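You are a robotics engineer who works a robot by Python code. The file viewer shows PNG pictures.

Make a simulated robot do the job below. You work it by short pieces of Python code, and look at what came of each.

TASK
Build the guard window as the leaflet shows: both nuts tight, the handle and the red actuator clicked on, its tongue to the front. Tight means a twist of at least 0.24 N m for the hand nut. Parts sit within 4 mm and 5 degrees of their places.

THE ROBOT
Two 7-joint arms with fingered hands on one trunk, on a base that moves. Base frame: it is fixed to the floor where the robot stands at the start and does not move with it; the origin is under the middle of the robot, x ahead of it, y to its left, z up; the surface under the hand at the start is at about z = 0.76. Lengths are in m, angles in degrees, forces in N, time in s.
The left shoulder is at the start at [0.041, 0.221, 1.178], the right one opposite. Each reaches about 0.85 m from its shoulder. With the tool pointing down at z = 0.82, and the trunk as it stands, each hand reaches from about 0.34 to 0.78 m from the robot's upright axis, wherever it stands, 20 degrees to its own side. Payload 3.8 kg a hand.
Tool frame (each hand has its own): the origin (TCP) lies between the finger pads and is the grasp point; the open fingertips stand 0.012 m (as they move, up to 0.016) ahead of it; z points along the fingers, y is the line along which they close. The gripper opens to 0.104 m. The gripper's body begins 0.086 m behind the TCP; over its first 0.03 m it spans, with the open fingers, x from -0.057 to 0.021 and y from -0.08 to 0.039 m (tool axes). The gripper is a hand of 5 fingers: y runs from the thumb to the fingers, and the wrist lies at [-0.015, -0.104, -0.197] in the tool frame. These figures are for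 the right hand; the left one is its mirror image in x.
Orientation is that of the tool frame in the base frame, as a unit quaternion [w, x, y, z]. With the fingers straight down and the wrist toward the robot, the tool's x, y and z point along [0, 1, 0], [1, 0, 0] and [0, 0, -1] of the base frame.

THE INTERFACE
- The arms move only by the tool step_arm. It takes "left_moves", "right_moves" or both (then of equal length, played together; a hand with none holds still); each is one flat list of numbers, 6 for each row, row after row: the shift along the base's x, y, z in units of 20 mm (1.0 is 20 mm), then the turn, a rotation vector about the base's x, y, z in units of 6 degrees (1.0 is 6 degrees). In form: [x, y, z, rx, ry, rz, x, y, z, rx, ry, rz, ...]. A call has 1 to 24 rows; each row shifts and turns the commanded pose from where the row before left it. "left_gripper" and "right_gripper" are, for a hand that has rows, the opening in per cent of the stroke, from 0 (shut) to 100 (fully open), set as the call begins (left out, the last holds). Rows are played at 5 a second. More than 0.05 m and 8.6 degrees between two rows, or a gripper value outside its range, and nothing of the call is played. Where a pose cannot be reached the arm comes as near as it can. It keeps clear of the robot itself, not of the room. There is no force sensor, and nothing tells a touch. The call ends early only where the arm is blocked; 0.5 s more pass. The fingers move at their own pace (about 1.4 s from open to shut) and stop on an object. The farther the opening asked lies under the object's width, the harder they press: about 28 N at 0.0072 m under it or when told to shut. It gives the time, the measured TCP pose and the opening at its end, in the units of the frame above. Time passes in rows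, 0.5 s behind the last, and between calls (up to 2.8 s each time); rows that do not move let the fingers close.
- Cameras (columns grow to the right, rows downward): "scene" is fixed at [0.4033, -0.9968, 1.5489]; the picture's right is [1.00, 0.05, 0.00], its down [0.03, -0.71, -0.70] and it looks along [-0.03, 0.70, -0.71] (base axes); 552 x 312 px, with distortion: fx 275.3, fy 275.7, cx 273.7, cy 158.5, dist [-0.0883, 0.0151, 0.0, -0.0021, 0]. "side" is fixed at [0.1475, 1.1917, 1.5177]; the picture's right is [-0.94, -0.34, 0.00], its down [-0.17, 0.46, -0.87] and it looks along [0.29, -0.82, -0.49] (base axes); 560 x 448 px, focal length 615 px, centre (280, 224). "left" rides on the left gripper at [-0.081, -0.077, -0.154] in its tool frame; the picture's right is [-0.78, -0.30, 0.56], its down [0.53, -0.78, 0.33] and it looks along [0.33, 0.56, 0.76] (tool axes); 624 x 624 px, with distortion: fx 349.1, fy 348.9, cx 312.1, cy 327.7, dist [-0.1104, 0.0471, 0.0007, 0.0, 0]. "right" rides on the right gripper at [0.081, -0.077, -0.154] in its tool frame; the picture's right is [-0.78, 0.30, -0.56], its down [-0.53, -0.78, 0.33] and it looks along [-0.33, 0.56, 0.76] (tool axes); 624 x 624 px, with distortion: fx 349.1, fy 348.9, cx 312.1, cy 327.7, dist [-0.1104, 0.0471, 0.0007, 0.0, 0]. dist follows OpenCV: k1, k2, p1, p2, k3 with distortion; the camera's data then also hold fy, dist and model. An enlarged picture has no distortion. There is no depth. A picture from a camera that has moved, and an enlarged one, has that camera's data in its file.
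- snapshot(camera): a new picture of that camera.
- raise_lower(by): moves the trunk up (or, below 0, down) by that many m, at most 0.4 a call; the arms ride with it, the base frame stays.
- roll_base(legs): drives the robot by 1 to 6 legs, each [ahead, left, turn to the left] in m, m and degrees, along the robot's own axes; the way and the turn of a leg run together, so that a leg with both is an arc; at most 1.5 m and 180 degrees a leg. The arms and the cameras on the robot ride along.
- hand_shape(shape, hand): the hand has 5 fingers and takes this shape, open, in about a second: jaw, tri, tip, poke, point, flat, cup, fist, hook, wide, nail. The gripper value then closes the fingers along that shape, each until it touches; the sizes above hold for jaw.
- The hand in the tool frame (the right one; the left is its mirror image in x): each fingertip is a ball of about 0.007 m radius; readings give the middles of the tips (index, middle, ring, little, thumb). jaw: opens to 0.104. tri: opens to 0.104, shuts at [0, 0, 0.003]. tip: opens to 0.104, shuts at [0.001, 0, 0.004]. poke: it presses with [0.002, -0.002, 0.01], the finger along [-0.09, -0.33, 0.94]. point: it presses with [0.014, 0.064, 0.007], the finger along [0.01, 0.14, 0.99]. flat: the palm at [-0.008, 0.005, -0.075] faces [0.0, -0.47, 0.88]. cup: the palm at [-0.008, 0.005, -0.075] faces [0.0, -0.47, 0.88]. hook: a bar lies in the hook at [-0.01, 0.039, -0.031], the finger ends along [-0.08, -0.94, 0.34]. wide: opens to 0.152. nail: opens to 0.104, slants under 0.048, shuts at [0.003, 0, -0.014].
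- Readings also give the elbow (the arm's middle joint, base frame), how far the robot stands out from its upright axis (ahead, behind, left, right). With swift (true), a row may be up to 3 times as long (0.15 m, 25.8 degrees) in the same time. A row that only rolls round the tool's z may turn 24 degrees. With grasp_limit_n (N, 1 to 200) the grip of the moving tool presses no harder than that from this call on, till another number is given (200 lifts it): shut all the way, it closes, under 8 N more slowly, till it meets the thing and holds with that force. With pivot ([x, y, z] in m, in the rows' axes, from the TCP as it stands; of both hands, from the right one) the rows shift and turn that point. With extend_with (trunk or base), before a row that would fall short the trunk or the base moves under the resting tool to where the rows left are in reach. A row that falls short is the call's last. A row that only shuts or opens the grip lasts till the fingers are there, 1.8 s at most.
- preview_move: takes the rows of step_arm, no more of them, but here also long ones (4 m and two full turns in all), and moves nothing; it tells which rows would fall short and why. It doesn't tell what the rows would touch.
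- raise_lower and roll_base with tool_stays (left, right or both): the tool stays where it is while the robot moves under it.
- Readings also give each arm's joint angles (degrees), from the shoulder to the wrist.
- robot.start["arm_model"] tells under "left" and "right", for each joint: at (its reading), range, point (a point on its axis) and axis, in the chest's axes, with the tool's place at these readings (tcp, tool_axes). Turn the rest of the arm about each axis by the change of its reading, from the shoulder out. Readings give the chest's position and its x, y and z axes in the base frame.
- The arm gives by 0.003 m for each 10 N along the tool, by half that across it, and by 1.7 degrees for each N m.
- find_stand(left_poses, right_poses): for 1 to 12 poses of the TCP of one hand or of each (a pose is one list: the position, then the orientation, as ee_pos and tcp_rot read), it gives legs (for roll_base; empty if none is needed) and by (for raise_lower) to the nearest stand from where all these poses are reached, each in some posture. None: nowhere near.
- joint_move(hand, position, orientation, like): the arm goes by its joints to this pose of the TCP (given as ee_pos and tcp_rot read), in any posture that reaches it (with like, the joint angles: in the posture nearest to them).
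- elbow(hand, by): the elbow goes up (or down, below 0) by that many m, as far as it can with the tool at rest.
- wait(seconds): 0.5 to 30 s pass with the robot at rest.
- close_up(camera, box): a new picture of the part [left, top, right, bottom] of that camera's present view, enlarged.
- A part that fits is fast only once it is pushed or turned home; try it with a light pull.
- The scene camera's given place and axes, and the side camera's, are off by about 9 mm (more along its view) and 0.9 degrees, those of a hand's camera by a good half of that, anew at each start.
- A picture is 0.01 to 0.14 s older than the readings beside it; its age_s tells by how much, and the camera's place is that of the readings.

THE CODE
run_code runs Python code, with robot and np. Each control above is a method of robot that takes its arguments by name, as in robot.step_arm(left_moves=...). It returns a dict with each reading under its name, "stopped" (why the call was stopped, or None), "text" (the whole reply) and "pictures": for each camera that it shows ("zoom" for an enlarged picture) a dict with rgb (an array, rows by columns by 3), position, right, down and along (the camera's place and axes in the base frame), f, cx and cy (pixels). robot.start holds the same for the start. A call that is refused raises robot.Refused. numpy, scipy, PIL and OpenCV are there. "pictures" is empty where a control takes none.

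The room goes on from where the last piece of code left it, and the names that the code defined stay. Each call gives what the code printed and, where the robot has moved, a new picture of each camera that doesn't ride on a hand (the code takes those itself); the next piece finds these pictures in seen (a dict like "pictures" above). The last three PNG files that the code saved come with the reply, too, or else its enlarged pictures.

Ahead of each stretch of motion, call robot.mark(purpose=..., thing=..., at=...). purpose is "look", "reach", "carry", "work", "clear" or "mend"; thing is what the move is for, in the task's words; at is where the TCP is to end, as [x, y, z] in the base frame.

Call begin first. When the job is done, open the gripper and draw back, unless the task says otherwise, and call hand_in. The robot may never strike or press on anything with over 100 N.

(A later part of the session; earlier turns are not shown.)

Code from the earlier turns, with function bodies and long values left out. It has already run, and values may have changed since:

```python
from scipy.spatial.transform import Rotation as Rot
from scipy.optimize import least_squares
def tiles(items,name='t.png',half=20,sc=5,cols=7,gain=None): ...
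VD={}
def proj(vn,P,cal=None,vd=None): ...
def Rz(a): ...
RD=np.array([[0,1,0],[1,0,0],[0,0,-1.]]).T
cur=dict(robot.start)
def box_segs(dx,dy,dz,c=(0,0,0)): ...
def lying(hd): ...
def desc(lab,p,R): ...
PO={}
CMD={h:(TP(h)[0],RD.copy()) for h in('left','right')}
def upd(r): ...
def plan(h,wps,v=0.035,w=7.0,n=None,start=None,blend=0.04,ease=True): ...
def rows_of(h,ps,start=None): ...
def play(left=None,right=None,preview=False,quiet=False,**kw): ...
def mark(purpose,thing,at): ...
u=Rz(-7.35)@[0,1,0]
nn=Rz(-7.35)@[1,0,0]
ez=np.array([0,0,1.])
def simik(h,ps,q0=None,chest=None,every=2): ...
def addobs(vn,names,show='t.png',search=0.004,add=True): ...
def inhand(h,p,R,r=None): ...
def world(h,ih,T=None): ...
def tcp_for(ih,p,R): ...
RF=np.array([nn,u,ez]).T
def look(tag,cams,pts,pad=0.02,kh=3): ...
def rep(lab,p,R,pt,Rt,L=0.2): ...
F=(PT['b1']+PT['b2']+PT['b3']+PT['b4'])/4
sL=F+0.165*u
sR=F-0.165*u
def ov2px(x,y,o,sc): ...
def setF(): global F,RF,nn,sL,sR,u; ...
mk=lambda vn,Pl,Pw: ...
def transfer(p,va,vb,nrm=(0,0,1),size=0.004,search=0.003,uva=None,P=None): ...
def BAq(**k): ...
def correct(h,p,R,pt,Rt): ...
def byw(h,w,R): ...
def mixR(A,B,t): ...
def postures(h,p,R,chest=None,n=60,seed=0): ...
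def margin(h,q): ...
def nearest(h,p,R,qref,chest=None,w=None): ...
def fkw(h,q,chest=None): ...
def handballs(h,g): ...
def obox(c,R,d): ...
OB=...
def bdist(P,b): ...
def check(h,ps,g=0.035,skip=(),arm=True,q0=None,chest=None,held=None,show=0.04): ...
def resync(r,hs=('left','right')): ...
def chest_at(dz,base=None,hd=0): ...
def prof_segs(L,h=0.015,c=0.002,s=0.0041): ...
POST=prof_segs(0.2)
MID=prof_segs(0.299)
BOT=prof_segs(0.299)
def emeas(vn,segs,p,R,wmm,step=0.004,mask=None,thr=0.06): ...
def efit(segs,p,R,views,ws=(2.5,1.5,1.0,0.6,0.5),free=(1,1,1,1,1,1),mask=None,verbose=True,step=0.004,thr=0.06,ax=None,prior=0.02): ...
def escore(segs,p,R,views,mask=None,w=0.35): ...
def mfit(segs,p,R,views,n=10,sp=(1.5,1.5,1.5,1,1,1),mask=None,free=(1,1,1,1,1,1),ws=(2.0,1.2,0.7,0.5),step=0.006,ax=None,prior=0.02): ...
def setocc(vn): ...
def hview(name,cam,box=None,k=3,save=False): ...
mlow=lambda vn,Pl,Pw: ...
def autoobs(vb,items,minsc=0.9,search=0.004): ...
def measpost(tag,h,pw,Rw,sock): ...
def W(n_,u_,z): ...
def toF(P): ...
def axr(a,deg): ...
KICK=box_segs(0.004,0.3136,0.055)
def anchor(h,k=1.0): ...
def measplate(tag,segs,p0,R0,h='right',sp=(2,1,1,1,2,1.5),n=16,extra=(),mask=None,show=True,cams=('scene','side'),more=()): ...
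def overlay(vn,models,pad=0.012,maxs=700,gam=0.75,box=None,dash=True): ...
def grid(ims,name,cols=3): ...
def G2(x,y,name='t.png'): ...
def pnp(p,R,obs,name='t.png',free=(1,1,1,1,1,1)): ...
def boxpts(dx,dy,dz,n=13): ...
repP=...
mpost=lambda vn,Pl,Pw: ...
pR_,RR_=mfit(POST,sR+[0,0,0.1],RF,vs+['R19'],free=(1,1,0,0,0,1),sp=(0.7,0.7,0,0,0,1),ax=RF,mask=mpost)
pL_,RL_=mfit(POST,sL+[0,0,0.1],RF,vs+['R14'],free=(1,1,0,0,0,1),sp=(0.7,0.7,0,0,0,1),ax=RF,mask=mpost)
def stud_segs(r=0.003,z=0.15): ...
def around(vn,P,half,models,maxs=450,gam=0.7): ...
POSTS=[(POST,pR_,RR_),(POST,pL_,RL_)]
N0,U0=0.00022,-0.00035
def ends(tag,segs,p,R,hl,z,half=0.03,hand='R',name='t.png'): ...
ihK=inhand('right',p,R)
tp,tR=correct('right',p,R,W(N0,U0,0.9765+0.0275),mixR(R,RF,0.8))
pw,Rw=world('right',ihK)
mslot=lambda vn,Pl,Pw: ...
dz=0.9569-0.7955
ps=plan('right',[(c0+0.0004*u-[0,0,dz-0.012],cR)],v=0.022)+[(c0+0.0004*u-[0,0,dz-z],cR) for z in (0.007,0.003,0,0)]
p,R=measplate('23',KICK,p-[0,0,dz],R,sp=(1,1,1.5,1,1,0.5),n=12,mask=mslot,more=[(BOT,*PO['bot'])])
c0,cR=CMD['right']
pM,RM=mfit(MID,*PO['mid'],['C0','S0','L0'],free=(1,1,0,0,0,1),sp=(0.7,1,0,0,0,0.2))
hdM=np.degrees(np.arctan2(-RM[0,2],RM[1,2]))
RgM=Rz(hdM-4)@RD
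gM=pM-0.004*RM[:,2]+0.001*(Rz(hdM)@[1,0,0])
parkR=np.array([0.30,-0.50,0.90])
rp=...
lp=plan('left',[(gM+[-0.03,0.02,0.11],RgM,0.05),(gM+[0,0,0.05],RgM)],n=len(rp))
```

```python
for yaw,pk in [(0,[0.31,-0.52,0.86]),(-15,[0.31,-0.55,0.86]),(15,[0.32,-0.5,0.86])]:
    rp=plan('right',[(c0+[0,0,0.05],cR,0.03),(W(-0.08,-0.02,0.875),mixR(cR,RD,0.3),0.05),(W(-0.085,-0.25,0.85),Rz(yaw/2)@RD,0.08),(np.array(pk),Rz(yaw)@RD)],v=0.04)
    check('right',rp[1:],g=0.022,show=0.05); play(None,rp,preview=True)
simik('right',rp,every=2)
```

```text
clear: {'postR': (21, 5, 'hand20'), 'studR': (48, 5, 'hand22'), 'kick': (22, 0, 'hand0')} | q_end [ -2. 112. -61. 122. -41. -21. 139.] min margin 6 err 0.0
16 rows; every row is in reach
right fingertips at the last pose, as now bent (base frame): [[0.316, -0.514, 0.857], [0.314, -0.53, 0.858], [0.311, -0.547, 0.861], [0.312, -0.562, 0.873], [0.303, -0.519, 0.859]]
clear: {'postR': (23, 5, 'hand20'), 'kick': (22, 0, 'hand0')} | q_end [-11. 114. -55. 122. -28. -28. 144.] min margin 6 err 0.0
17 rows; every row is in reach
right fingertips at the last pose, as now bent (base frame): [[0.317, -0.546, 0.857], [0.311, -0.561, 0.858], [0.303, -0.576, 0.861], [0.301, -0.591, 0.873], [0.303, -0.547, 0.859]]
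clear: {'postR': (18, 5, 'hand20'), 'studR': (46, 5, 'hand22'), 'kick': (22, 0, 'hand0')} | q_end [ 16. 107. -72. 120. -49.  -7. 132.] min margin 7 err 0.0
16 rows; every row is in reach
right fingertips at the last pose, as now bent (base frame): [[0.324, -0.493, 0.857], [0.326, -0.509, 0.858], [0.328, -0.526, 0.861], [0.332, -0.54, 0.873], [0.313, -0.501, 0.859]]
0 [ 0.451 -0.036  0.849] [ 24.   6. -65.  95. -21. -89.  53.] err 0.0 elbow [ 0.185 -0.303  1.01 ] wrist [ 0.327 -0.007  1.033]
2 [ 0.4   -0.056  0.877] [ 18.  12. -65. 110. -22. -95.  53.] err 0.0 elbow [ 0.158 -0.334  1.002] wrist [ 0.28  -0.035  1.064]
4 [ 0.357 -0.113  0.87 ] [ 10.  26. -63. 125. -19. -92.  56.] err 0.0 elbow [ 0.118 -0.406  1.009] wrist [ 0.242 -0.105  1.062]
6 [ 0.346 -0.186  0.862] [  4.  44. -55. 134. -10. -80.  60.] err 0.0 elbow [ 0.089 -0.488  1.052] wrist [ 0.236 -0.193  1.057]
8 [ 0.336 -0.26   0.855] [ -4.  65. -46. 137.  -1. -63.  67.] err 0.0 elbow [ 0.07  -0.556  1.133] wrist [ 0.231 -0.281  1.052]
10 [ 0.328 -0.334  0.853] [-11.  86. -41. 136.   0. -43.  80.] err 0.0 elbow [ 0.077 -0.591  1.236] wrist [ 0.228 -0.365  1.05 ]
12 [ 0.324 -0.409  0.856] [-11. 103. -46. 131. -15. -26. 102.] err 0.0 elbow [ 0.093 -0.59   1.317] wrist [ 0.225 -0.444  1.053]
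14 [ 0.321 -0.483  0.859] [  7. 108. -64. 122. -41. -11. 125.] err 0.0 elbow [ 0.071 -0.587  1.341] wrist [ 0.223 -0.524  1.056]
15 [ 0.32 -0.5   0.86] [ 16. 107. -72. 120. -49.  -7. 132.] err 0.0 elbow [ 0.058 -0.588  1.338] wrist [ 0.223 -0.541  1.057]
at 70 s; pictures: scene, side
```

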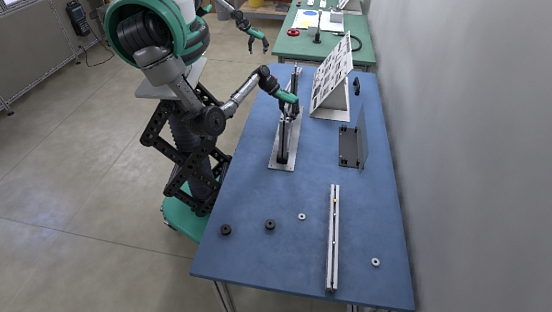

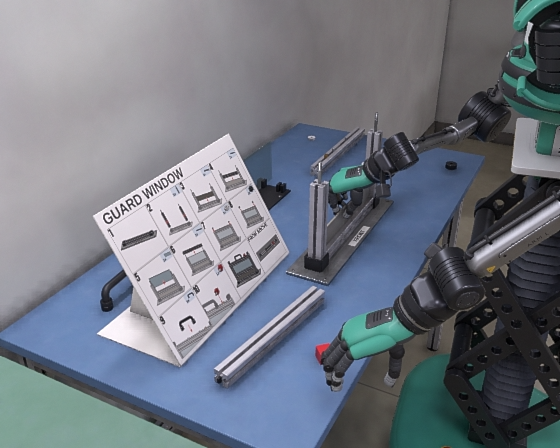

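```python
rp=plan('right',[(c0+[0,0,0.05],cR,0.03),(W(-0.095,-0.02,0.872),mixR(cR,RD,0.3),0.05),(W(-0.1,-0.27,0.845),RD)],v=0.035)
lp=plan('left',[(gM+[-0.03,0.02,0.11],RgM,0.05),(gM+[0,0,0.05],RgM)],n=len(rp)); lp+=[lp[-1]]
check('right',rp[1:],g=0.022,show=0.05)
t=robot.preview_move(right_moves=rows_of('right',rp))['text']; print(t)
if 'every row' in t:
    mark('clear','kick plate',rp[-1][0])
    play(None,[CMD['right']],right_gripper=30)
    mark('reach','mid rail',gM)
    play(lp,rp)
    hview('L24','left',[-30,-30,654,654],k=3)
    vs=look('24',['scene','side'],[sR+[0,0,0.26],sR,sL,sL+[0,0,0.26]],0.04)
    TAB=box_segs(0.005,0.012,0.007,c=(0,0,0.153))+box_segs(0.005,0.012,0.007,c=(0,0,-0.153))
    p,R=mfit(MID,pM,RM,['L24'],free=(1,1,0,0,0,1),sp=(0.7,1,0,0,0,0.2)); desc('mid',p,R)
    KT=[s for s in KICK if s[0][2]>0 and s[1][2]>0]
    pk_,Rk_=mfit(KT,W(0,0,0.817),RF,vs,free=(1,0,1,1,0,1),sp=(1,0,1,0.2,0,0.2),ax=RF,mask=mslot); repP('kick',pk_,Rk_)
    grid([overlay('L24',[(MID+TAB,p,R)],maxs=800)]+[overlay(vn,[(KICK,pk_,Rk_)],maxs=700,pad=0.03) for vn in vs],'t.png')
```

```text
clear: {'postR': (36, 6, 'hand20'), 'kick': (21, 0, 'hand0')} | q_end [-11.  79. -44. 138.  -6. -56.  85.] min margin 5 err 0.0
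every row is in reach
right fingertips at the last pose, as now bent (base frame): [[0.318, -0.309, 0.842], [0.316, -0.325, 0.843], [0.313, -0.342, 0.846], [0.314, -0.357, 0.858], [0.305, -0.314, 0.844]]
t 71.8 1 rows
right [ 0.4508 -0.0348  0.8297] err mm [-0.6  0.8  0.8] deg [-0.35  0.25  0.37] w 0.0327 elbow [0.1813, -0.303, 1.0095] q [23.2, 5.5, -65.4, 91.7, -21.8, -86.3, 54.5]
t 74.8 14 rows
left [0.4704 0.3519 0.8306] err mm [ 0.3 -0.9 -0.4] deg [0.08 0.48 0.25] w 0.0574 elbow [0.1296, 0.428, 1.2415] q [71.1, 80.9, -109.8, 90.6, 105.1, -14.3, -25.4]
right [ 0.3113 -0.3141  0.8458] err mm [-1.   0.8  0.8] deg [-0.24  0.08  0.24] w 0.033 elbow [0.0695, -0.5836, 1.199] q [-10.5, 79.2, -44.7, 138.7, -5.2, -55.9, 84.9]
scores [(415, np.float64(0.0)), (414, np.float64(0.5)), (412, np.float64(0.0)), (403, np.float64(0.1)), (403, np.float64(0.1)), (403, np.float64(0.1))]
{'L24': (343, 0.17)}
mid [0.4704 0.356  0.7773] axis [0.2798 0.96   0.0035] heading -16.25 x [ 0.96   -0.2798 -0.0122]
scores [(104, np.float64(0.0)), (104, np.float64(0.1)), (104, np.float64(0.1)), (104, np.float64(1.4)), (104, np.float64(0.1)), (103, np.float64(0.9))]
{'C24': (97, 0.25), 'S24': (80, 0.14)}
kick centre [ -0.5  -0.  819.2] rot [-0.22  0.   -0.21] | R bot [  -1.1 -156.9  792.3] L bot [  0.  156.7 791.1] R top [  -1.1 -156.7  847.3] L top [  0.  156.9 846.1]
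at 75 s; pictures: scene, side, t.png
```

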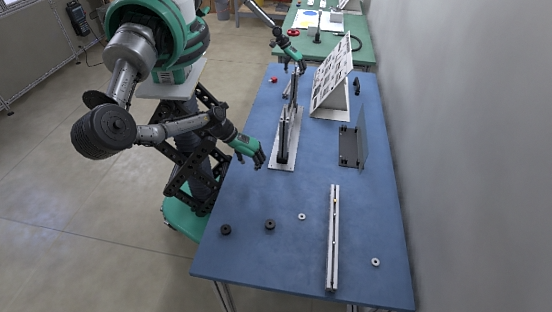

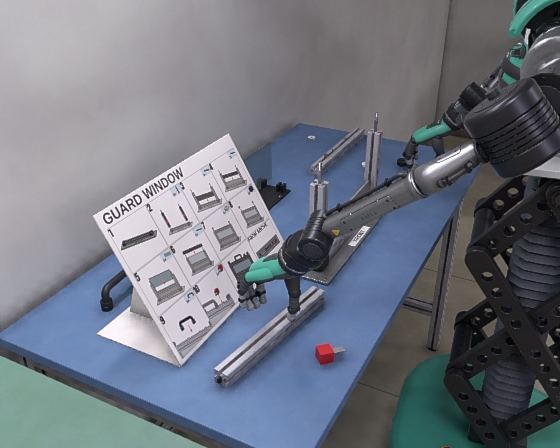

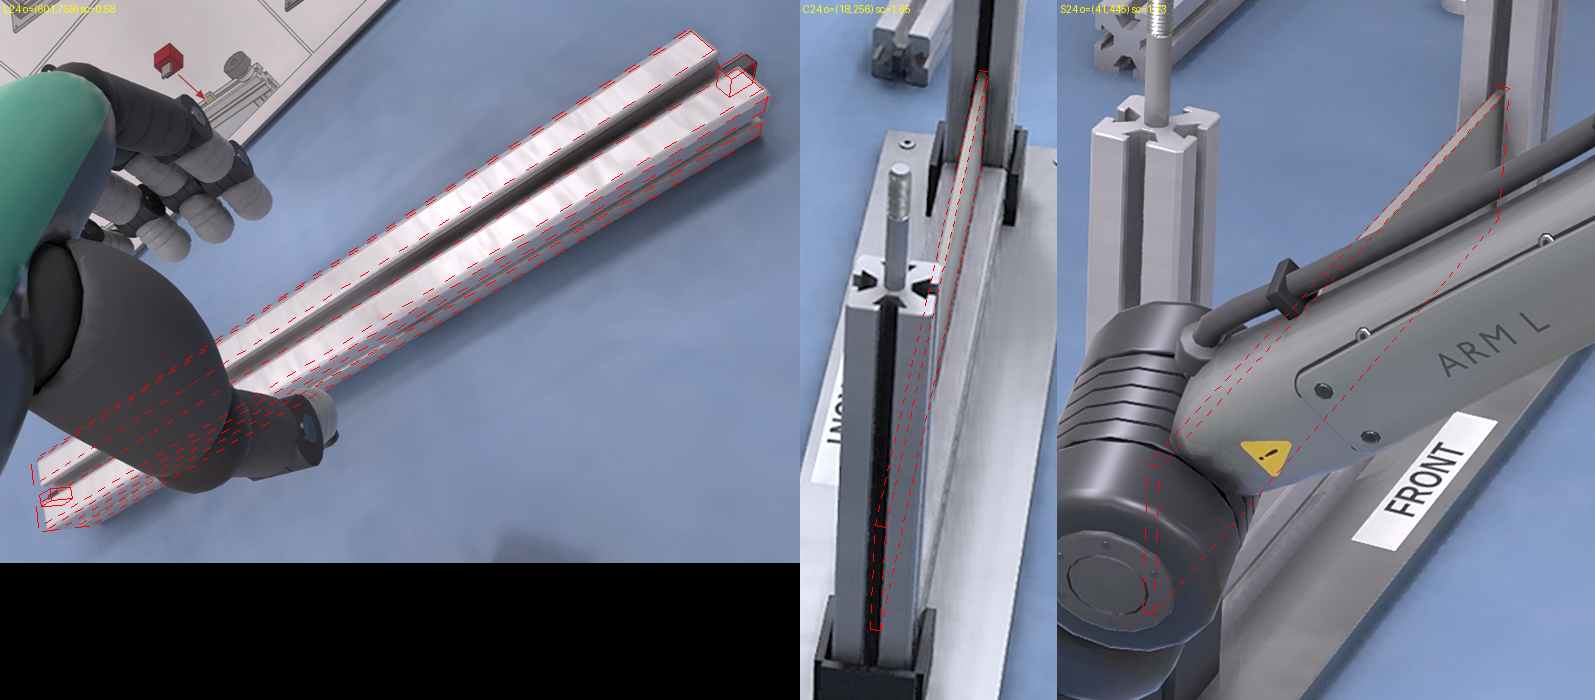

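```python
hview('L24z','left',[170,250,600,570],k=5)
RM=lying(-16.1)
for L in (0.296,0.297,0.298,0.299,0.300):
    sg=prof_segs(L); p,R=efit(sg,[0.4703,0.3565,0.776],RM,['C0','S0','L0','L24z'],free=(1,1,1,0,0,1),ws=(1.5,1,0.7,0.5),verbose=False)
    E=[s for s in sg if s[3]=='end']; o={}
    for vn in ['C0','S0','L0','L24z']:
        for e in(-1,1):
            M=emeas(vn,[s for s in E if s[0][2]*e>0],p,R,0.8); o[vn+'+-'[e<0]]=len(M)
    print(L,p,round(escore(E,p,R,['C0','S0','L0','L24z'],w=0.4)),o)
sg=prof_segs(0.298); p,R=efit(sg,[0.4703,0.3565,0.776],RM,['C0','S0','L0','L24z'],free=(1,1,1,0,0,1),ws=(1.5,1,0.7,0.5))
TAB=box_segs(0.005,0.012,0.007,c=(0,0,0.1525))+box_segs(0.005,0.012,0.007,c=(0,0,-0.1525))
grid([around(vn,p+e*0.149*R[:,2],0.028,[(sg+TAB,p,R)],maxs=480) for e in(-1,1) for vn in ['S0','L0m' if e<0 else 'C0','L24z']],'t.png')
```

```text
0.296 [0.4706 0.3579 0.7763] 125 {'C0-': 18, 'C0+': 11, 'S0-': 4, 'S0+': 24, 'L0-': 12, 'L0+': 6, 'L24z-': 0, 'L24z+': 0}
0.297 [0.4705 0.3574 0.7764] 138 {'C0-': 22, 'C0+': 11, 'S0-': 3, 'S0+': 24, 'L0-': 18, 'L0+': 6, 'L24z-': 0, 'L24z+': 0}
0.298 [0.4704 0.3569 0.7764] 158 {'C0-': 24, 'C0+': 11, 'S0-': 6, 'S0+': 24, 'L0-': 18, 'L0+': 6, 'L24z-': 0, 'L24z+': 0}
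0.299 [0.4702 0.3563 0.7763] 202 {'C0-': 24, 'C0+': 11, 'S0-': 12, 'S0+': 24, 'L0-': 23, 'L0+': 6, 'L24z-': 0, 'L24z+': 0}
0.3 [0.4702 0.3561 0.7763] 199 {'C0-': 24, 'C0+': 11, 'S0-': 12, 'S0+': 24, 'L0-': 23, 'L0+': 6, 'L24z-': 0, 'L24z+': 0}
{'C0': (629, 0.66), 'S0': (447, 0.11), 'L0': (313, 0.3), 'L24z': (365, 0.16)}
at 75 s; pictures: t.png
```

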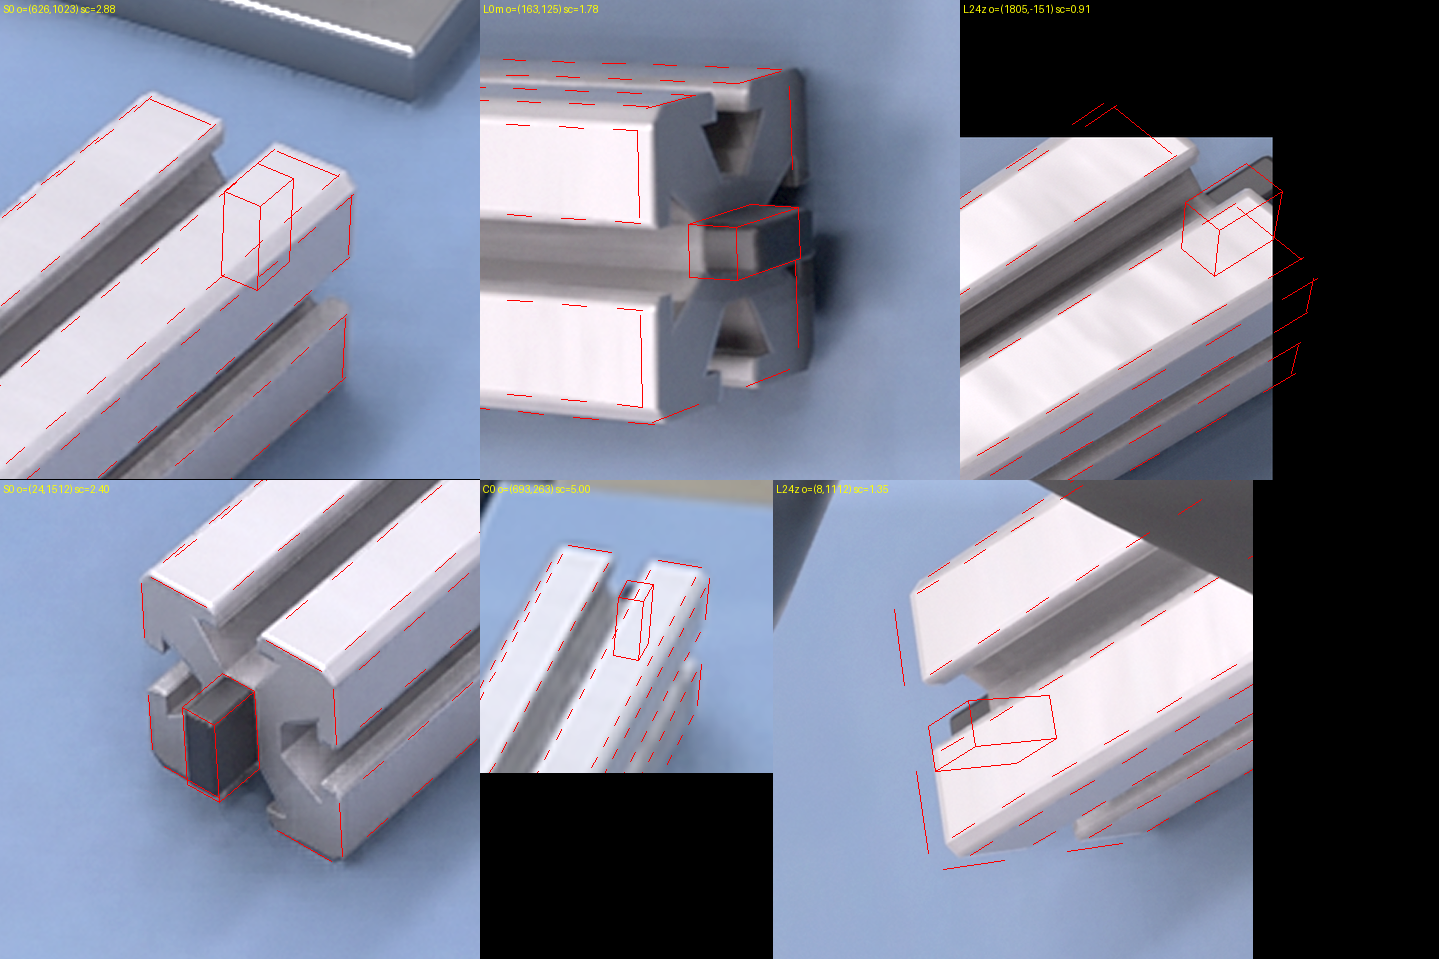

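```python
MID=prof_segs(0.2992); TAB=box_segs(0.005,0.012,0.007,c=(0,0,0.153))+box_segs(0.005,0.012,0.007,c=(0,0,-0.153))
pM,RM=efit(MID,[0.4702,0.3563,0.7763],RM,['C0','S0','L0'],free=(1,1,1,0,0,1),ws=(0.7,0.5)); desc('mid',pM,RM)
gM=pM-0.004*RM[:,2]+0.001*(Rz(hdM)@[1,0,0]); gM[2]=0.7805
play(plan('left',[(gM,RgM)],v=0.02))
play([CMD['left']],left_gripper=0); print(cur['left_fingertips'])
def meas(tag,segs,p0,R0,h,sp=(2,1,1,1,2,1.5),n=16,extra=(),mask=None,show=True,cams=('scene','side'),more=(),free=(1,1,1,1,1,1),ax=None,reg=None,draw=(),prior=0.02):
    cs=[p0+R0@sg[0] for sg in segs]+[p0+R0@sg[1] for sg in segs]+list(extra)
    vs=look(tag,cams,cs,0.03); hn=h[0].upper()+tag; hview(hn,h,[-30,-30,654,654],k=3); vs=vs+[hn]
    if reg: register(hn,reg)
    p,R=mfit(segs,p0,R0,vs,sp=sp,n=n,ax=RF if ax is None else ax,mask=mask,free=free,prior=prior)
    if show: grid([overlay(vn,[(list(segs)+list(draw),p,R)]+list(more),maxs=750,pad=0.02) for vn in vs],'t.png',3)
    return p,R
def register(vn,models,n=8,sig=(0.0008,0.005),ws=(2.5,1.5,0.8,0.5)):
    """refine a hand view's pose on static things: models = (segs,p,R,mask)"""
    rs=np.random.RandomState(0); sg=np.array([sig[0]]*3+[sig[1]]*3); out=[]
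    for it in range(n):
        VD[vn]=rs.randn(6)*sg*(it>0)
        for w in ws:
            M=[]
            for segs,p,R,mask in models: M+=[(p+R@m[1],)+m[2:] for m in emeas(vn,segs,p,R,w,mask=mask,step=0.006)]
            if len(M)<10: break
            A=[np.array([m[i] for m in M]) for i in range(6)]; wt=np.sqrt(A[4]*np.minimum(A[3],5)/3*np.minimum(A[5]/0.3,1)); fs=max(0.15,w/4)
            def f(y):
                r=((proj(vn,A[0],None,{vn:y*sg})-A[1])*A[2]).sum(1)/A[3]
                return np.concatenate([wt*np.sign(r)*fs*np.sqrt(np.log1p((r/fs)**2)),y*0.5])
            VD[vn]=least_squares(f,VD[vn]/sg,max_nfev=15).x*sg
        out.append((sum(escore(segs,p,R,[vn],mask) for segs,p,R,mask in models)-3*np.sum((VD[vn]/sg)**2),VD[vn].copy()))
    out.sort(key=lambda o:-o[0]); VD[vn]=out[0][1]; print('reg',vn,[round(o[0]) for o in out[:4]],(VD[vn][:3]*1e3).round(1),np.degrees(VD[vn][3:]).round(2))
p,R=meas('25',MID,pM-0.002*nn,RM,'left',sp=(2,1,0,0,0,1.5),free=(1,1,0,0,0,1),n=24,draw=TAB); desc('mid',p,R); ihM=inhand('left',p,R); print(ihM)
```

```text
{'C0': (630, 0.69), 'S0': (438, 0.11), 'L0': (321, 0.27)}
mid [0.4702 0.3562 0.7763] axis [0.2768 0.9609 0.    ] heading -16.07 x [ 0.9609 -0.2768  0.    ]
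t 76.0 4 rows
left [0.4694 0.3525 0.78  ] err mm [-0.6  0.4 -0.5] deg [-0.01  0.41  0.25] w 0.0574 elbow [0.1512, 0.4154, 1.2144] q [58.8, 74.4, -103.2, 82.3, 120.4, -9.8, -41.4]
t 78.1 1 rows
left [0.4696 0.3524 0.7802] err mm [-0.4  0.3 -0.3] deg [-0.01  0.41  0.09] w 0.0211 elbow [0.1512, 0.4154, 1.2144] q [58.6, 74.4, -103.0, 82.3, 120.5, -9.8, -41.7]
[[-0.0061, 0.0193, 0.0038], [0.0108, 0.0182, 0.0043], [0.0265, 0.0175, -0.0005], [0.0427, 0.0146, -0.0122], [-0.0009, -0.0197, 0.0034]]
scores [(787, np.float64(0.0)), (787, np.float64(0.0)), (787, np.float64(0.0)), (787, np.float64(0.0)), (785, np.float64(0.0)), (662, np.float64(0.5))]
{'C25': (233, 0.84), 'S25': (313, 0.18), 'L25': (324, 0.09)}
mid [0.4697 0.3561 0.7763] axis [0.2487 0.9686 0.    ] heading -14.4 x [ 0.9686 -0.2487  0.    ]
(array([ 0.0035, -0.0012,  0.0039]), array([[ 0.0967,  0.0026,  0.9953],
       [ 0.9953,  0.0067, -0.0967],
       [-0.0069,  1.    , -0.002 ]]))
at 78 s; pictures: scene, side, t.png
```

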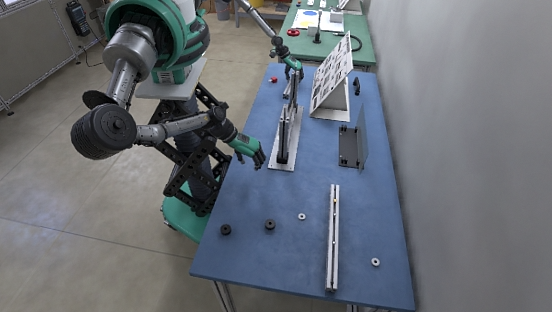

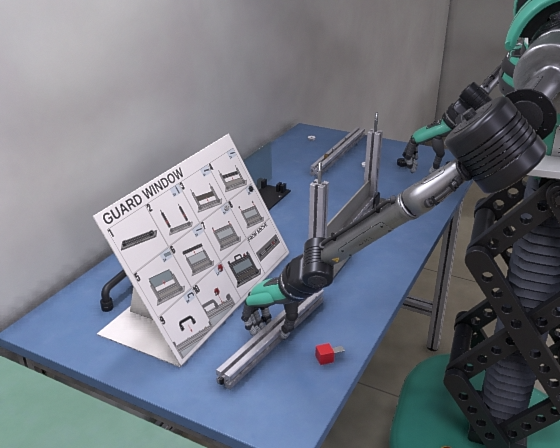

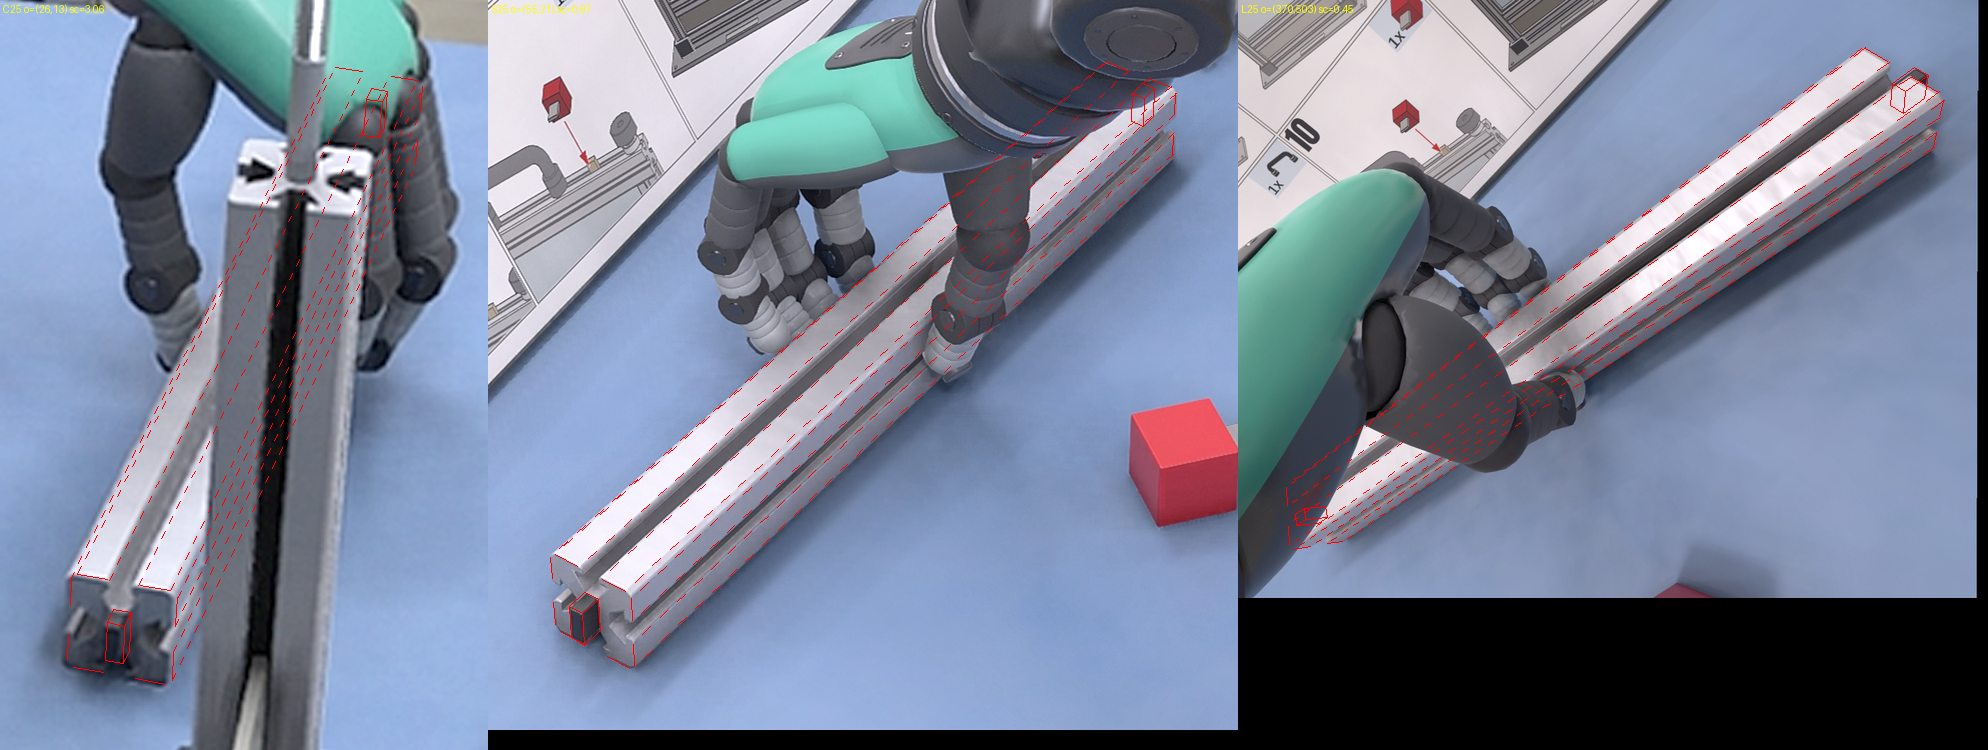

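```python
RL=np.array([nn,-ez,u]).T
heldM=np.array([[x,y,z] for x in(-.015,.015) for y in(-.015,.015) for z in np.linspace(-.156,.156,33)])@ihM[1].T+ihM[0]
tp,tR=tcp_for(ihM,W(N0,U0,1.027+0.015),RL)
c0,cR=CMD['left']
ps=plan('left',[(c0+[-0.005,0,0.20],mixR(cR,tR,0.5),0.06),(tp+0.33*u+[0,0,0.025],tR,0.05),(tp+0.05*u+[0,0,0.022],tR,0.04),(tp,tR)],v=0.04); ps+=[ps[-1]]*2
check('left',ps,g=0.02,held=heldM,skip=('mid',),show=0.05); t=robot.preview_move(left_moves=rows_of('left',ps))['text']; print(len(ps),t)
```

```text
clear: {'table': (22, 0, 'held'), 'studL': (14, 17, 'held'), 'studR': (14, 17, 'held')} | q_end [ 93.  38. -97. 127.  50. -77.  82.] min margin 11 err 0.0
20 every row is in reach
left fingertips at the last pose, as now bent (base frame): [[0.464, -0.074, 1.041], [0.467, -0.057, 1.041], [0.469, -0.041, 1.045], [0.471, -0.025, 1.057], [0.427, -0.06, 1.043]]
at 78 s; pictures: scene, side
```

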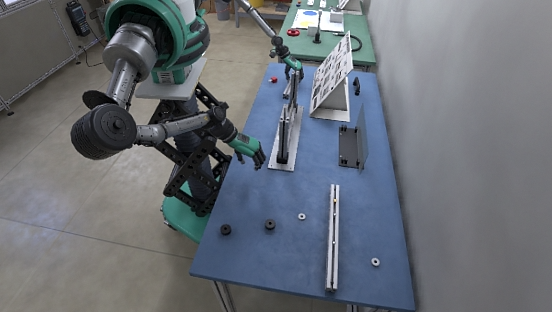

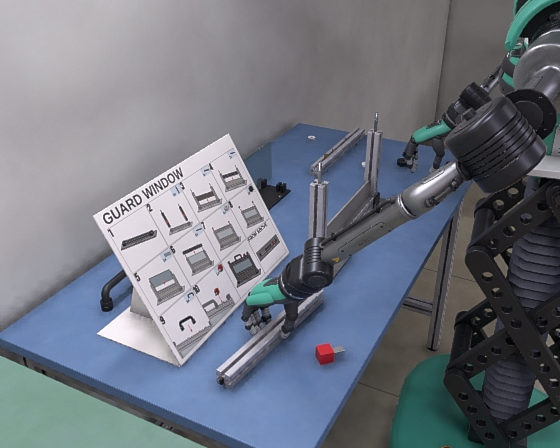

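```python
ps=plan('left',[(c0+[-0.005,0,0.20],mixR(cR,tR,0.5),0.05),(tp+0.365*u+[0,0,0.025],tR,0.04),(tp+0.05*u+[0,0,0.022],tR,0.04),(tp,tR)],v=0.037); ps+=[ps[-1]]*2
mark('carry','mid rail',tcp_for(ihM,W(0,0,0.852),RL)[0])
play(ps); print(cur['left_fingertips'])
pw,Rw=world('left',ihM)
def repM(lab,p,R,hl=0.1496):
    f=lambda P:(toF(p+R@np.array(P))*1e3).round(1)
    print(lab,'centre',f((0,0,0)),'rot',np.degrees(RF.T@Rot.from_matrix(R@RL.T).as_rotvec()).round(2),'| R bot',f((0,0.015,-hl)),'L bot',f((0,0.015,hl)))
mp=lambda vn,Pl,Pw:Pw[2]<0.85
STAT=[(POST,pR_,RR_,mp),(POST,pL_,RL_,mp)]
p,R=meas('26',MID,pw,Rw,'left',sp=(1.5,1.5,1,1,1,1),n=20,draw=TAB,more=POSTS,extra=[W(0,-0.165,0.95),W(0,0.165,0.95)])
repM('pred',pw,Rw); repM('meas',p,R)
```

```text
t 82.8 22 rows
left [ 0.4481 -0.0633  1.0453] err mm [ 1.9  0.5 -0.6] deg [-0.33  0.45  0.08] w 0.0192 elbow [0.3073, 0.2999, 1.285] q [95.3, 38.4, -99.1, 126.6, 51.9, -75.1, 82.7]
[[-0.0046, 0.0177, 0.0041], [0.0116, 0.0178, 0.0038], [0.0265, 0.0175, -0.0005], [0.0427, 0.0146, -0.0122], [0.0002, -0.0203, 0.0028]]
scores [(1088, np.float64(0.0)), (1064, np.float64(0.2)), (1055, np.float64(0.2)), (1005, np.float64(0.2)), (1004, np.float64(0.2)), (1003, np.float64(0.2))]
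{'C26': (350, 0.3), 'S26': (437, 0.29), 'L26': (334, 0.1)}
pred centre [   2.     0.4 1041.4] rot [-0.39  0.41  0.08] | R bot [   2.1 -149.3 1027.4] L bot [   1.7  149.9 1025.4]
meas centre [  -0.6    1.2 1041.6] rot [-0.5   1.99  0.82] | R bot [   1.  -148.5 1027.9] L bot [  -3.3  150.7 1025.4]
at 83 s; pictures: scene, side, t.png
```

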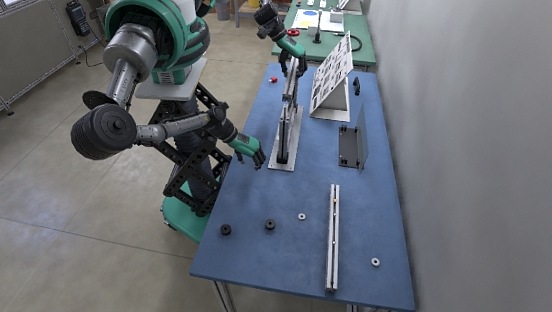

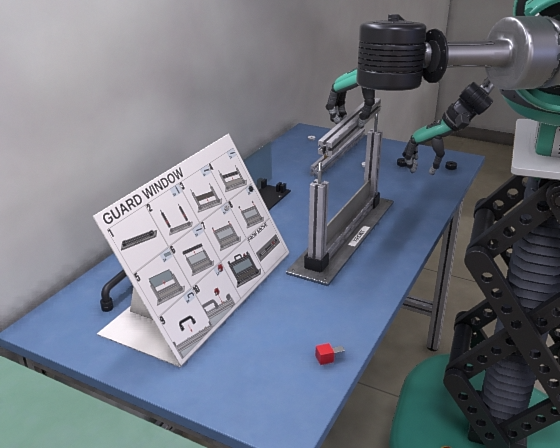

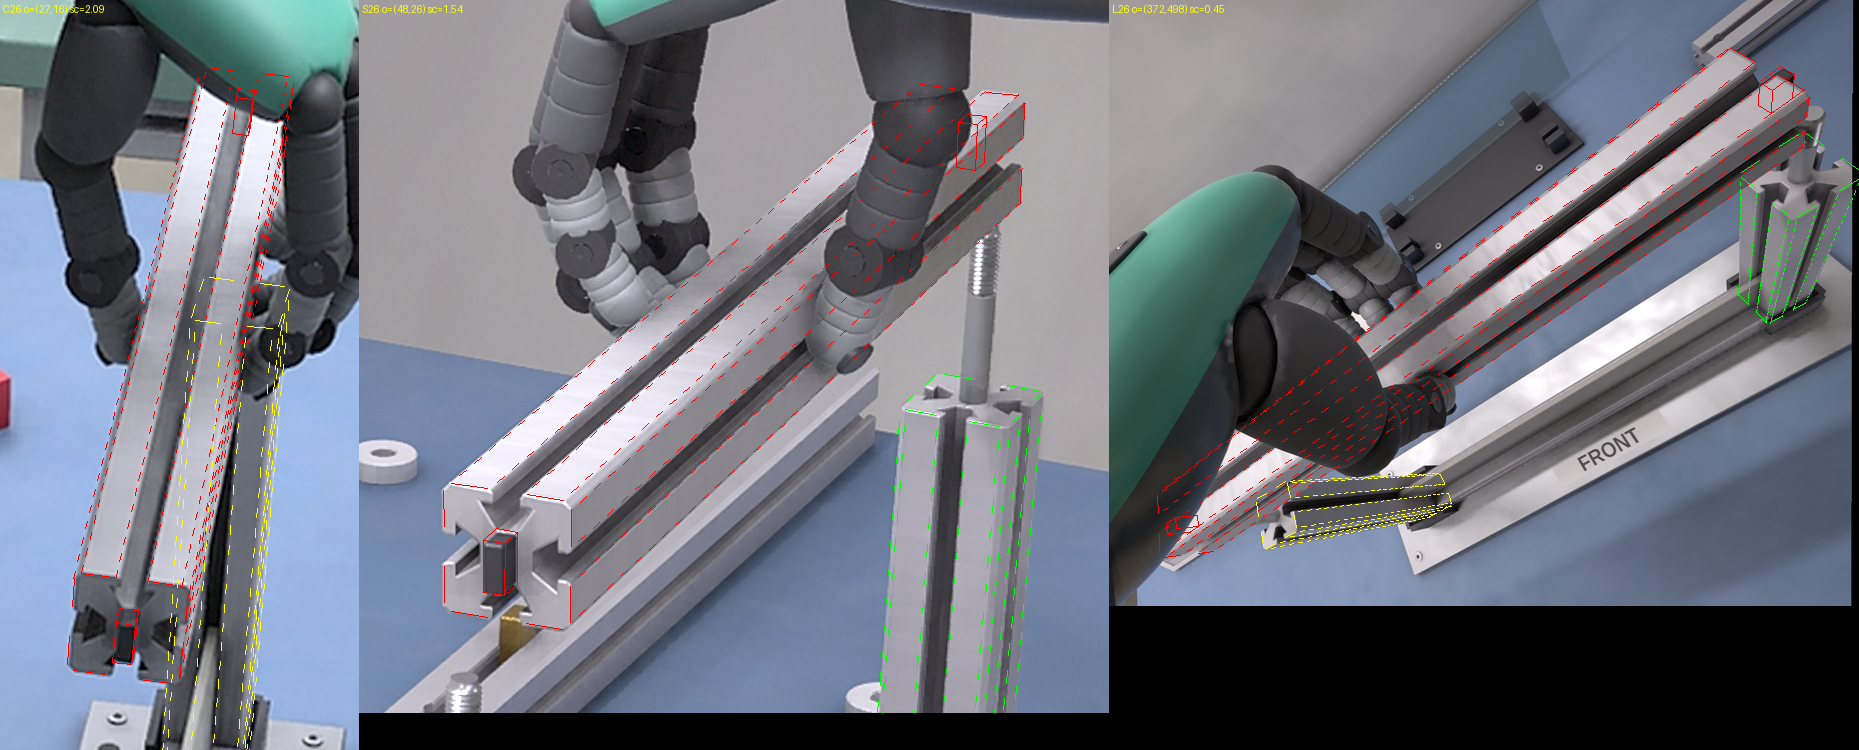

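```python
def hand_points(vn,names=('b1','b2','b3','b4','r1','r2','r3','r4'),labels=('FL1','FL2','FL3','FL4'),show='t2.png',search=0.005):
    new=addobs(vn,list(names),search=search,show=None)
    got=autoobs(vn,[(p_,'L0',ez) for p_ in labels],minsc=0.85,search=search)
    if show: tiles([(p_,vn,uv) for p_,uv in new.items()]+got,show,half=25,sc=3,cols=12)
hand_points('L26',names=('b1','b3','r1','r3'))
```

```text
b1 d mm [0.  0.6] r 1.5 | b3 out
r1 d mm [-0.1  0.6] r 1.4 | r3 d mm [-0.1  0.9] r 1.4 | 
FL1 None 0 | FL2 None 0 | FL3 None 0 | FL4 [-11.5   7.9] 0.498 |
at 83 s; pictures: t2.png
```

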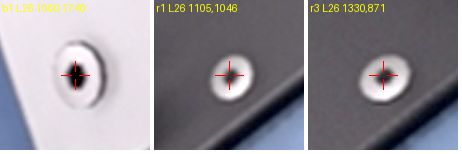

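```python
VS=(0.0005,0.002)
BAq(vsig=VS)
def refit_posts(vsR,vsL):
    global pR_,RR_,pL_,RL_,POSTS,N0,U0
    pR_,RR_=efit(POST,pR_,RR_,vsR,free=(1,1,0,0,0,1),ax=RF,mask=mpost,ws=(1,0.6,0.5)); rep('postR',pR_,RR_,sR+[0,0,0.1],RF)
    pL_,RL_=efit(POST,pL_,RL_,vsL,free=(1,1,0,0,0,1),ax=RF,mask=mpost,ws=(1,0.6,0.5)); rep('postL',pL_,RL_,sL+[0,0,0.1],RF)
    POSTS=[(POST,pR_,RR_),(POST,pL_,RL_)]; m=toF((pR_+pL_)/2); N0,U0=m[0],m[1]
pR_[2]=pL_[2]=F[2]+0.1
refit_posts(['C20','S20','S26','L26','R21'],['C10','S20','R14','R21'])
p,R=mfit(MID,p,R,['C26','S26','L26'],sp=(1,1,1,0.5,1.5,0.5),n=20,ax=RF); repM('meas',p,R)
grid([around(vn,p+e*0.149*R[:,2],0.035,[(MID+TAB,p,R)]+POSTS,maxs=480) for e in(-1,1) for vn in ['C26','S26','L26']],'t.png')
```

```text
cost 43.30839266631768 292 138
scene [ 11.4 -15.4  17.8] [-0.32  0.66 -0.37] sd [1.6 1.3 1.4] [0.07 0.09 0.07]
side [-3.8  4.8  5.4] [ 0.04 -0.41 -0.33] sd [1.8 1.5 2. ] [0.06 0.07 0.06]
left [-5.6 -1.1 -0.4] [-0.24 -0.36 -0.59] sd [0.5 0.5 0.6] [0.08 0.08 0.07]
right [ 2.4 -0.7  0.4] [ 0.14  0.38 -0.07] sd [0.6 0.5 0.5] [0.09 0.1  0.08]
L0 [-0.36 -0.08  0.06] [-0.004 -0.031 -0.026]
L1 [0.09 0.01 0.25] [-0.016 -0.007  0.075]
L26 [-0.04 -0.1  -0.11] [ 0.043 -0.003 -0.009]
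L5 [ 0.15  0.14 -0.22] [-0.06  -0.017 -0.134]
R0 [-0.18 -0.    0.  ] [ 0.051 -0.02   0.057]
R11 [0.13 0.   0.12] [ 0.008  0.036 -0.009]
R14 [-0.05  0.11  0.04] [-0.024  0.059 -0.051]
R17 [ 0.16 -0.13 -0.15] [-0.013 -0.014 -0.009]
large: [('FL4', 'L5', [0.0, -1.3])]
F [ 0.4457 -0.0597  0.7688] heading -7.291958906889512
{'C20': (221, 0.42), 'S20': (326, 0.15), 'S26': (325, 0.11), 'L26': (264, 0.16), 'R21': (262, 0.17)}
postR centre n,u,z [-0.07  0.08  0.  ] rot n,u,z [0.   0.   1.19] end- [-0.07  0.08  0.  ] end+ [-0.07  0.08  0.  ]
{'C10': (240, 0.73), 'S20': (369, 0.29), 'R14': (258, 0.2), 'R21': (169, 0.12)}
postL centre n,u,z [ 0.07 -0.19  0.  ] rot n,u,z [ 0.    0.   -1.54] end- [ 0.07 -0.19  0.  ] end+ [ 0.07 -0.19  0.  ]
scores [(1107, np.float64(0.0)), (1092, np.float64(0.0)), (1088, np.float64(0.0)), (1087, np.float64(0.0)), (1087, np.float64(0.0)), (1087, np.float64(0.0))]
{'C26': (355, 0.32), 'S26': (391, 0.13), 'L26': (333, 0.18)}
meas centre [  -0.4    1.  1041.4] rot [-0.65  1.7   0.78] | R bot [   1.3 -148.8 1028.1] L bot [  -3.   150.4 1024.7]
at 83 s; pictures: t.png
```

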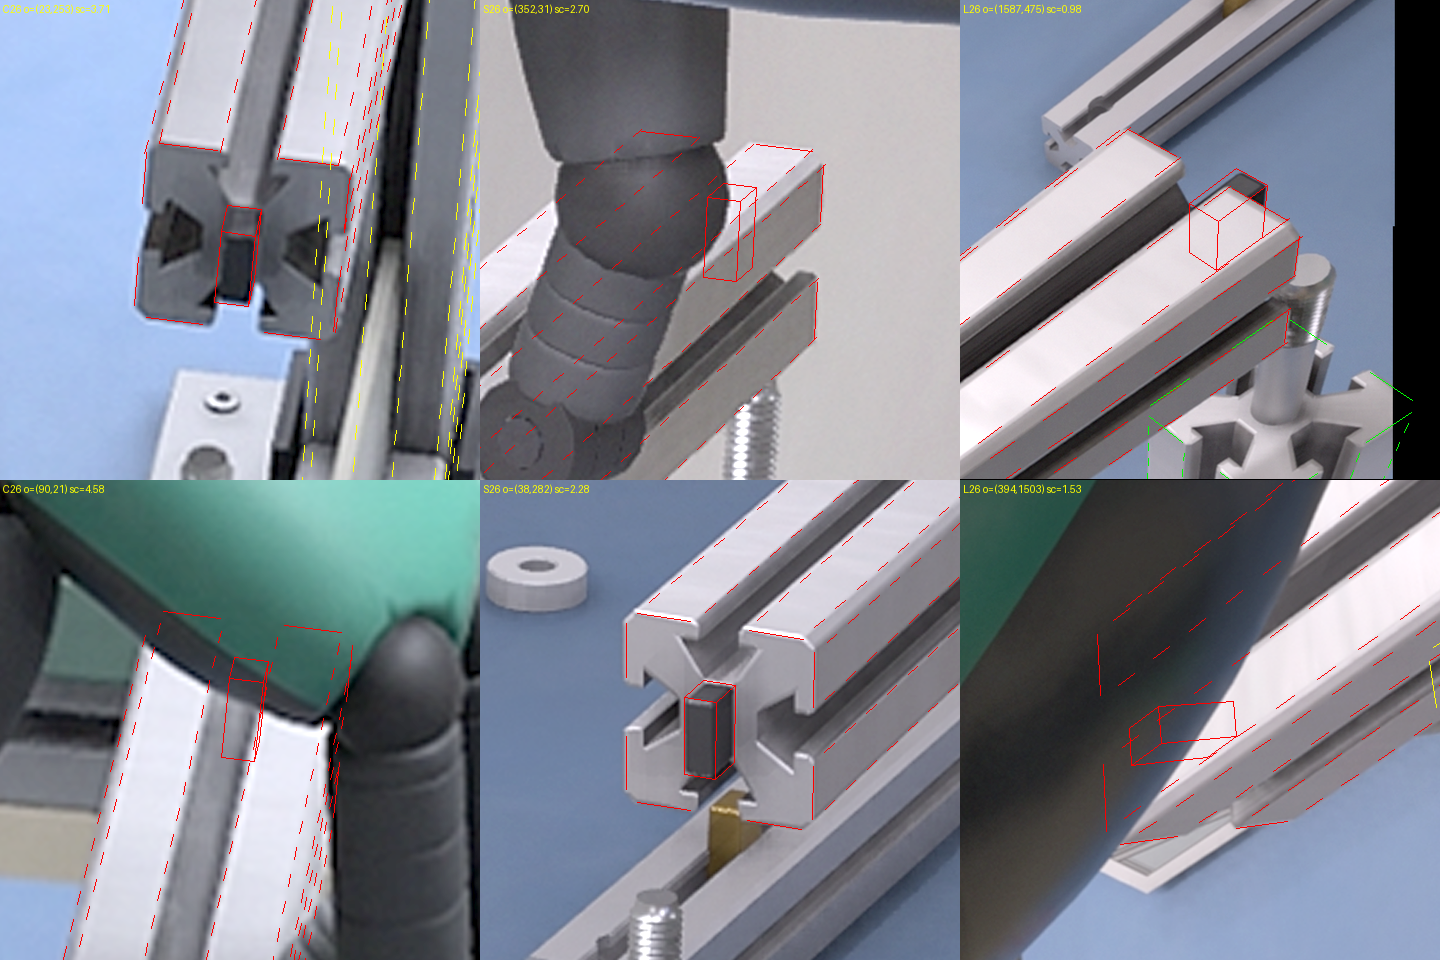

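```python
ihM=inhand('left',p,R)
Rt=axr(nn,1.7)@RL; pt=W(N0,U0+0.0018,0.9845)
repM('goal',pt,Rt)
tp,tR=correct('left',p,R,pt,Rt)
ps=plan('left',[(tp+[0,0,0.04],tR,0.005),(tp+[0,0,0.008],tR,0)],v=0.015,w=1.5)+[(tp+[0,0,0.003],tR),(tp,tR),(tp,tR)]
play(ps)
mm=lambda vn,Pl,Pw:(abs(Pl[2])>0.13 and Pw[2]<0.972 and ((vn[0]=='C' and Pl[2]<0) or (vn[0]=='S' and Pl[2]>0)))
def measmid(tag,pt,Rt,z=0.97,**k):
    p,R=meas(tag,MID,pt,Rt,'left',sp=(1,1,1,0.5,1,0.5),n=14,show=False,mask=mm,extra=[W(0,-0.18,z-0.03),W(0,0.18,z-0.03)],**k); repM('meas',p,R)
    ends(tag,MID+TAB,p,R,0.15,z,half=0.03,hand='L'); return p,R
p,R=measmid('27',pt,Rt)
```

```text
goal centre [ -0.    1.7 984.5] rot [ 1.7  0.  -0. ] | R bot [   0.  -147.3  965.1] L bot [ -0.  151.7 973.9]
t 84.6 9 rows
left [ 0.4469 -0.064   0.988 ] err mm [ 0.4 -0.7 -0.9] deg [-0.15  0.44  0.31] w 0.0193 elbow [0.3182, 0.2884, 1.2588] q [89.2, 35.6, -105.0, 124.3, 40.1, -73.8, 85.9]
scores [(883, np.float64(0.0)), (880, np.float64(3.0)), (853, np.float64(0.1)), (793, np.float64(4.0)), (772, np.float64(0.3)), (726, np.float64(0.3))]
{'C27': (245, 0.36), 'S27': (398, 0.25), 'L27': (317, 0.2)}
meas centre [ -0.    4.6 984.6] rot [ 1.61  1.18 -1.12] | R bot [  -3.3 -144.5  965.4] L bot [  2.6 154.6 973.8]
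at 85 s; pictures: scene, side, t.png
```

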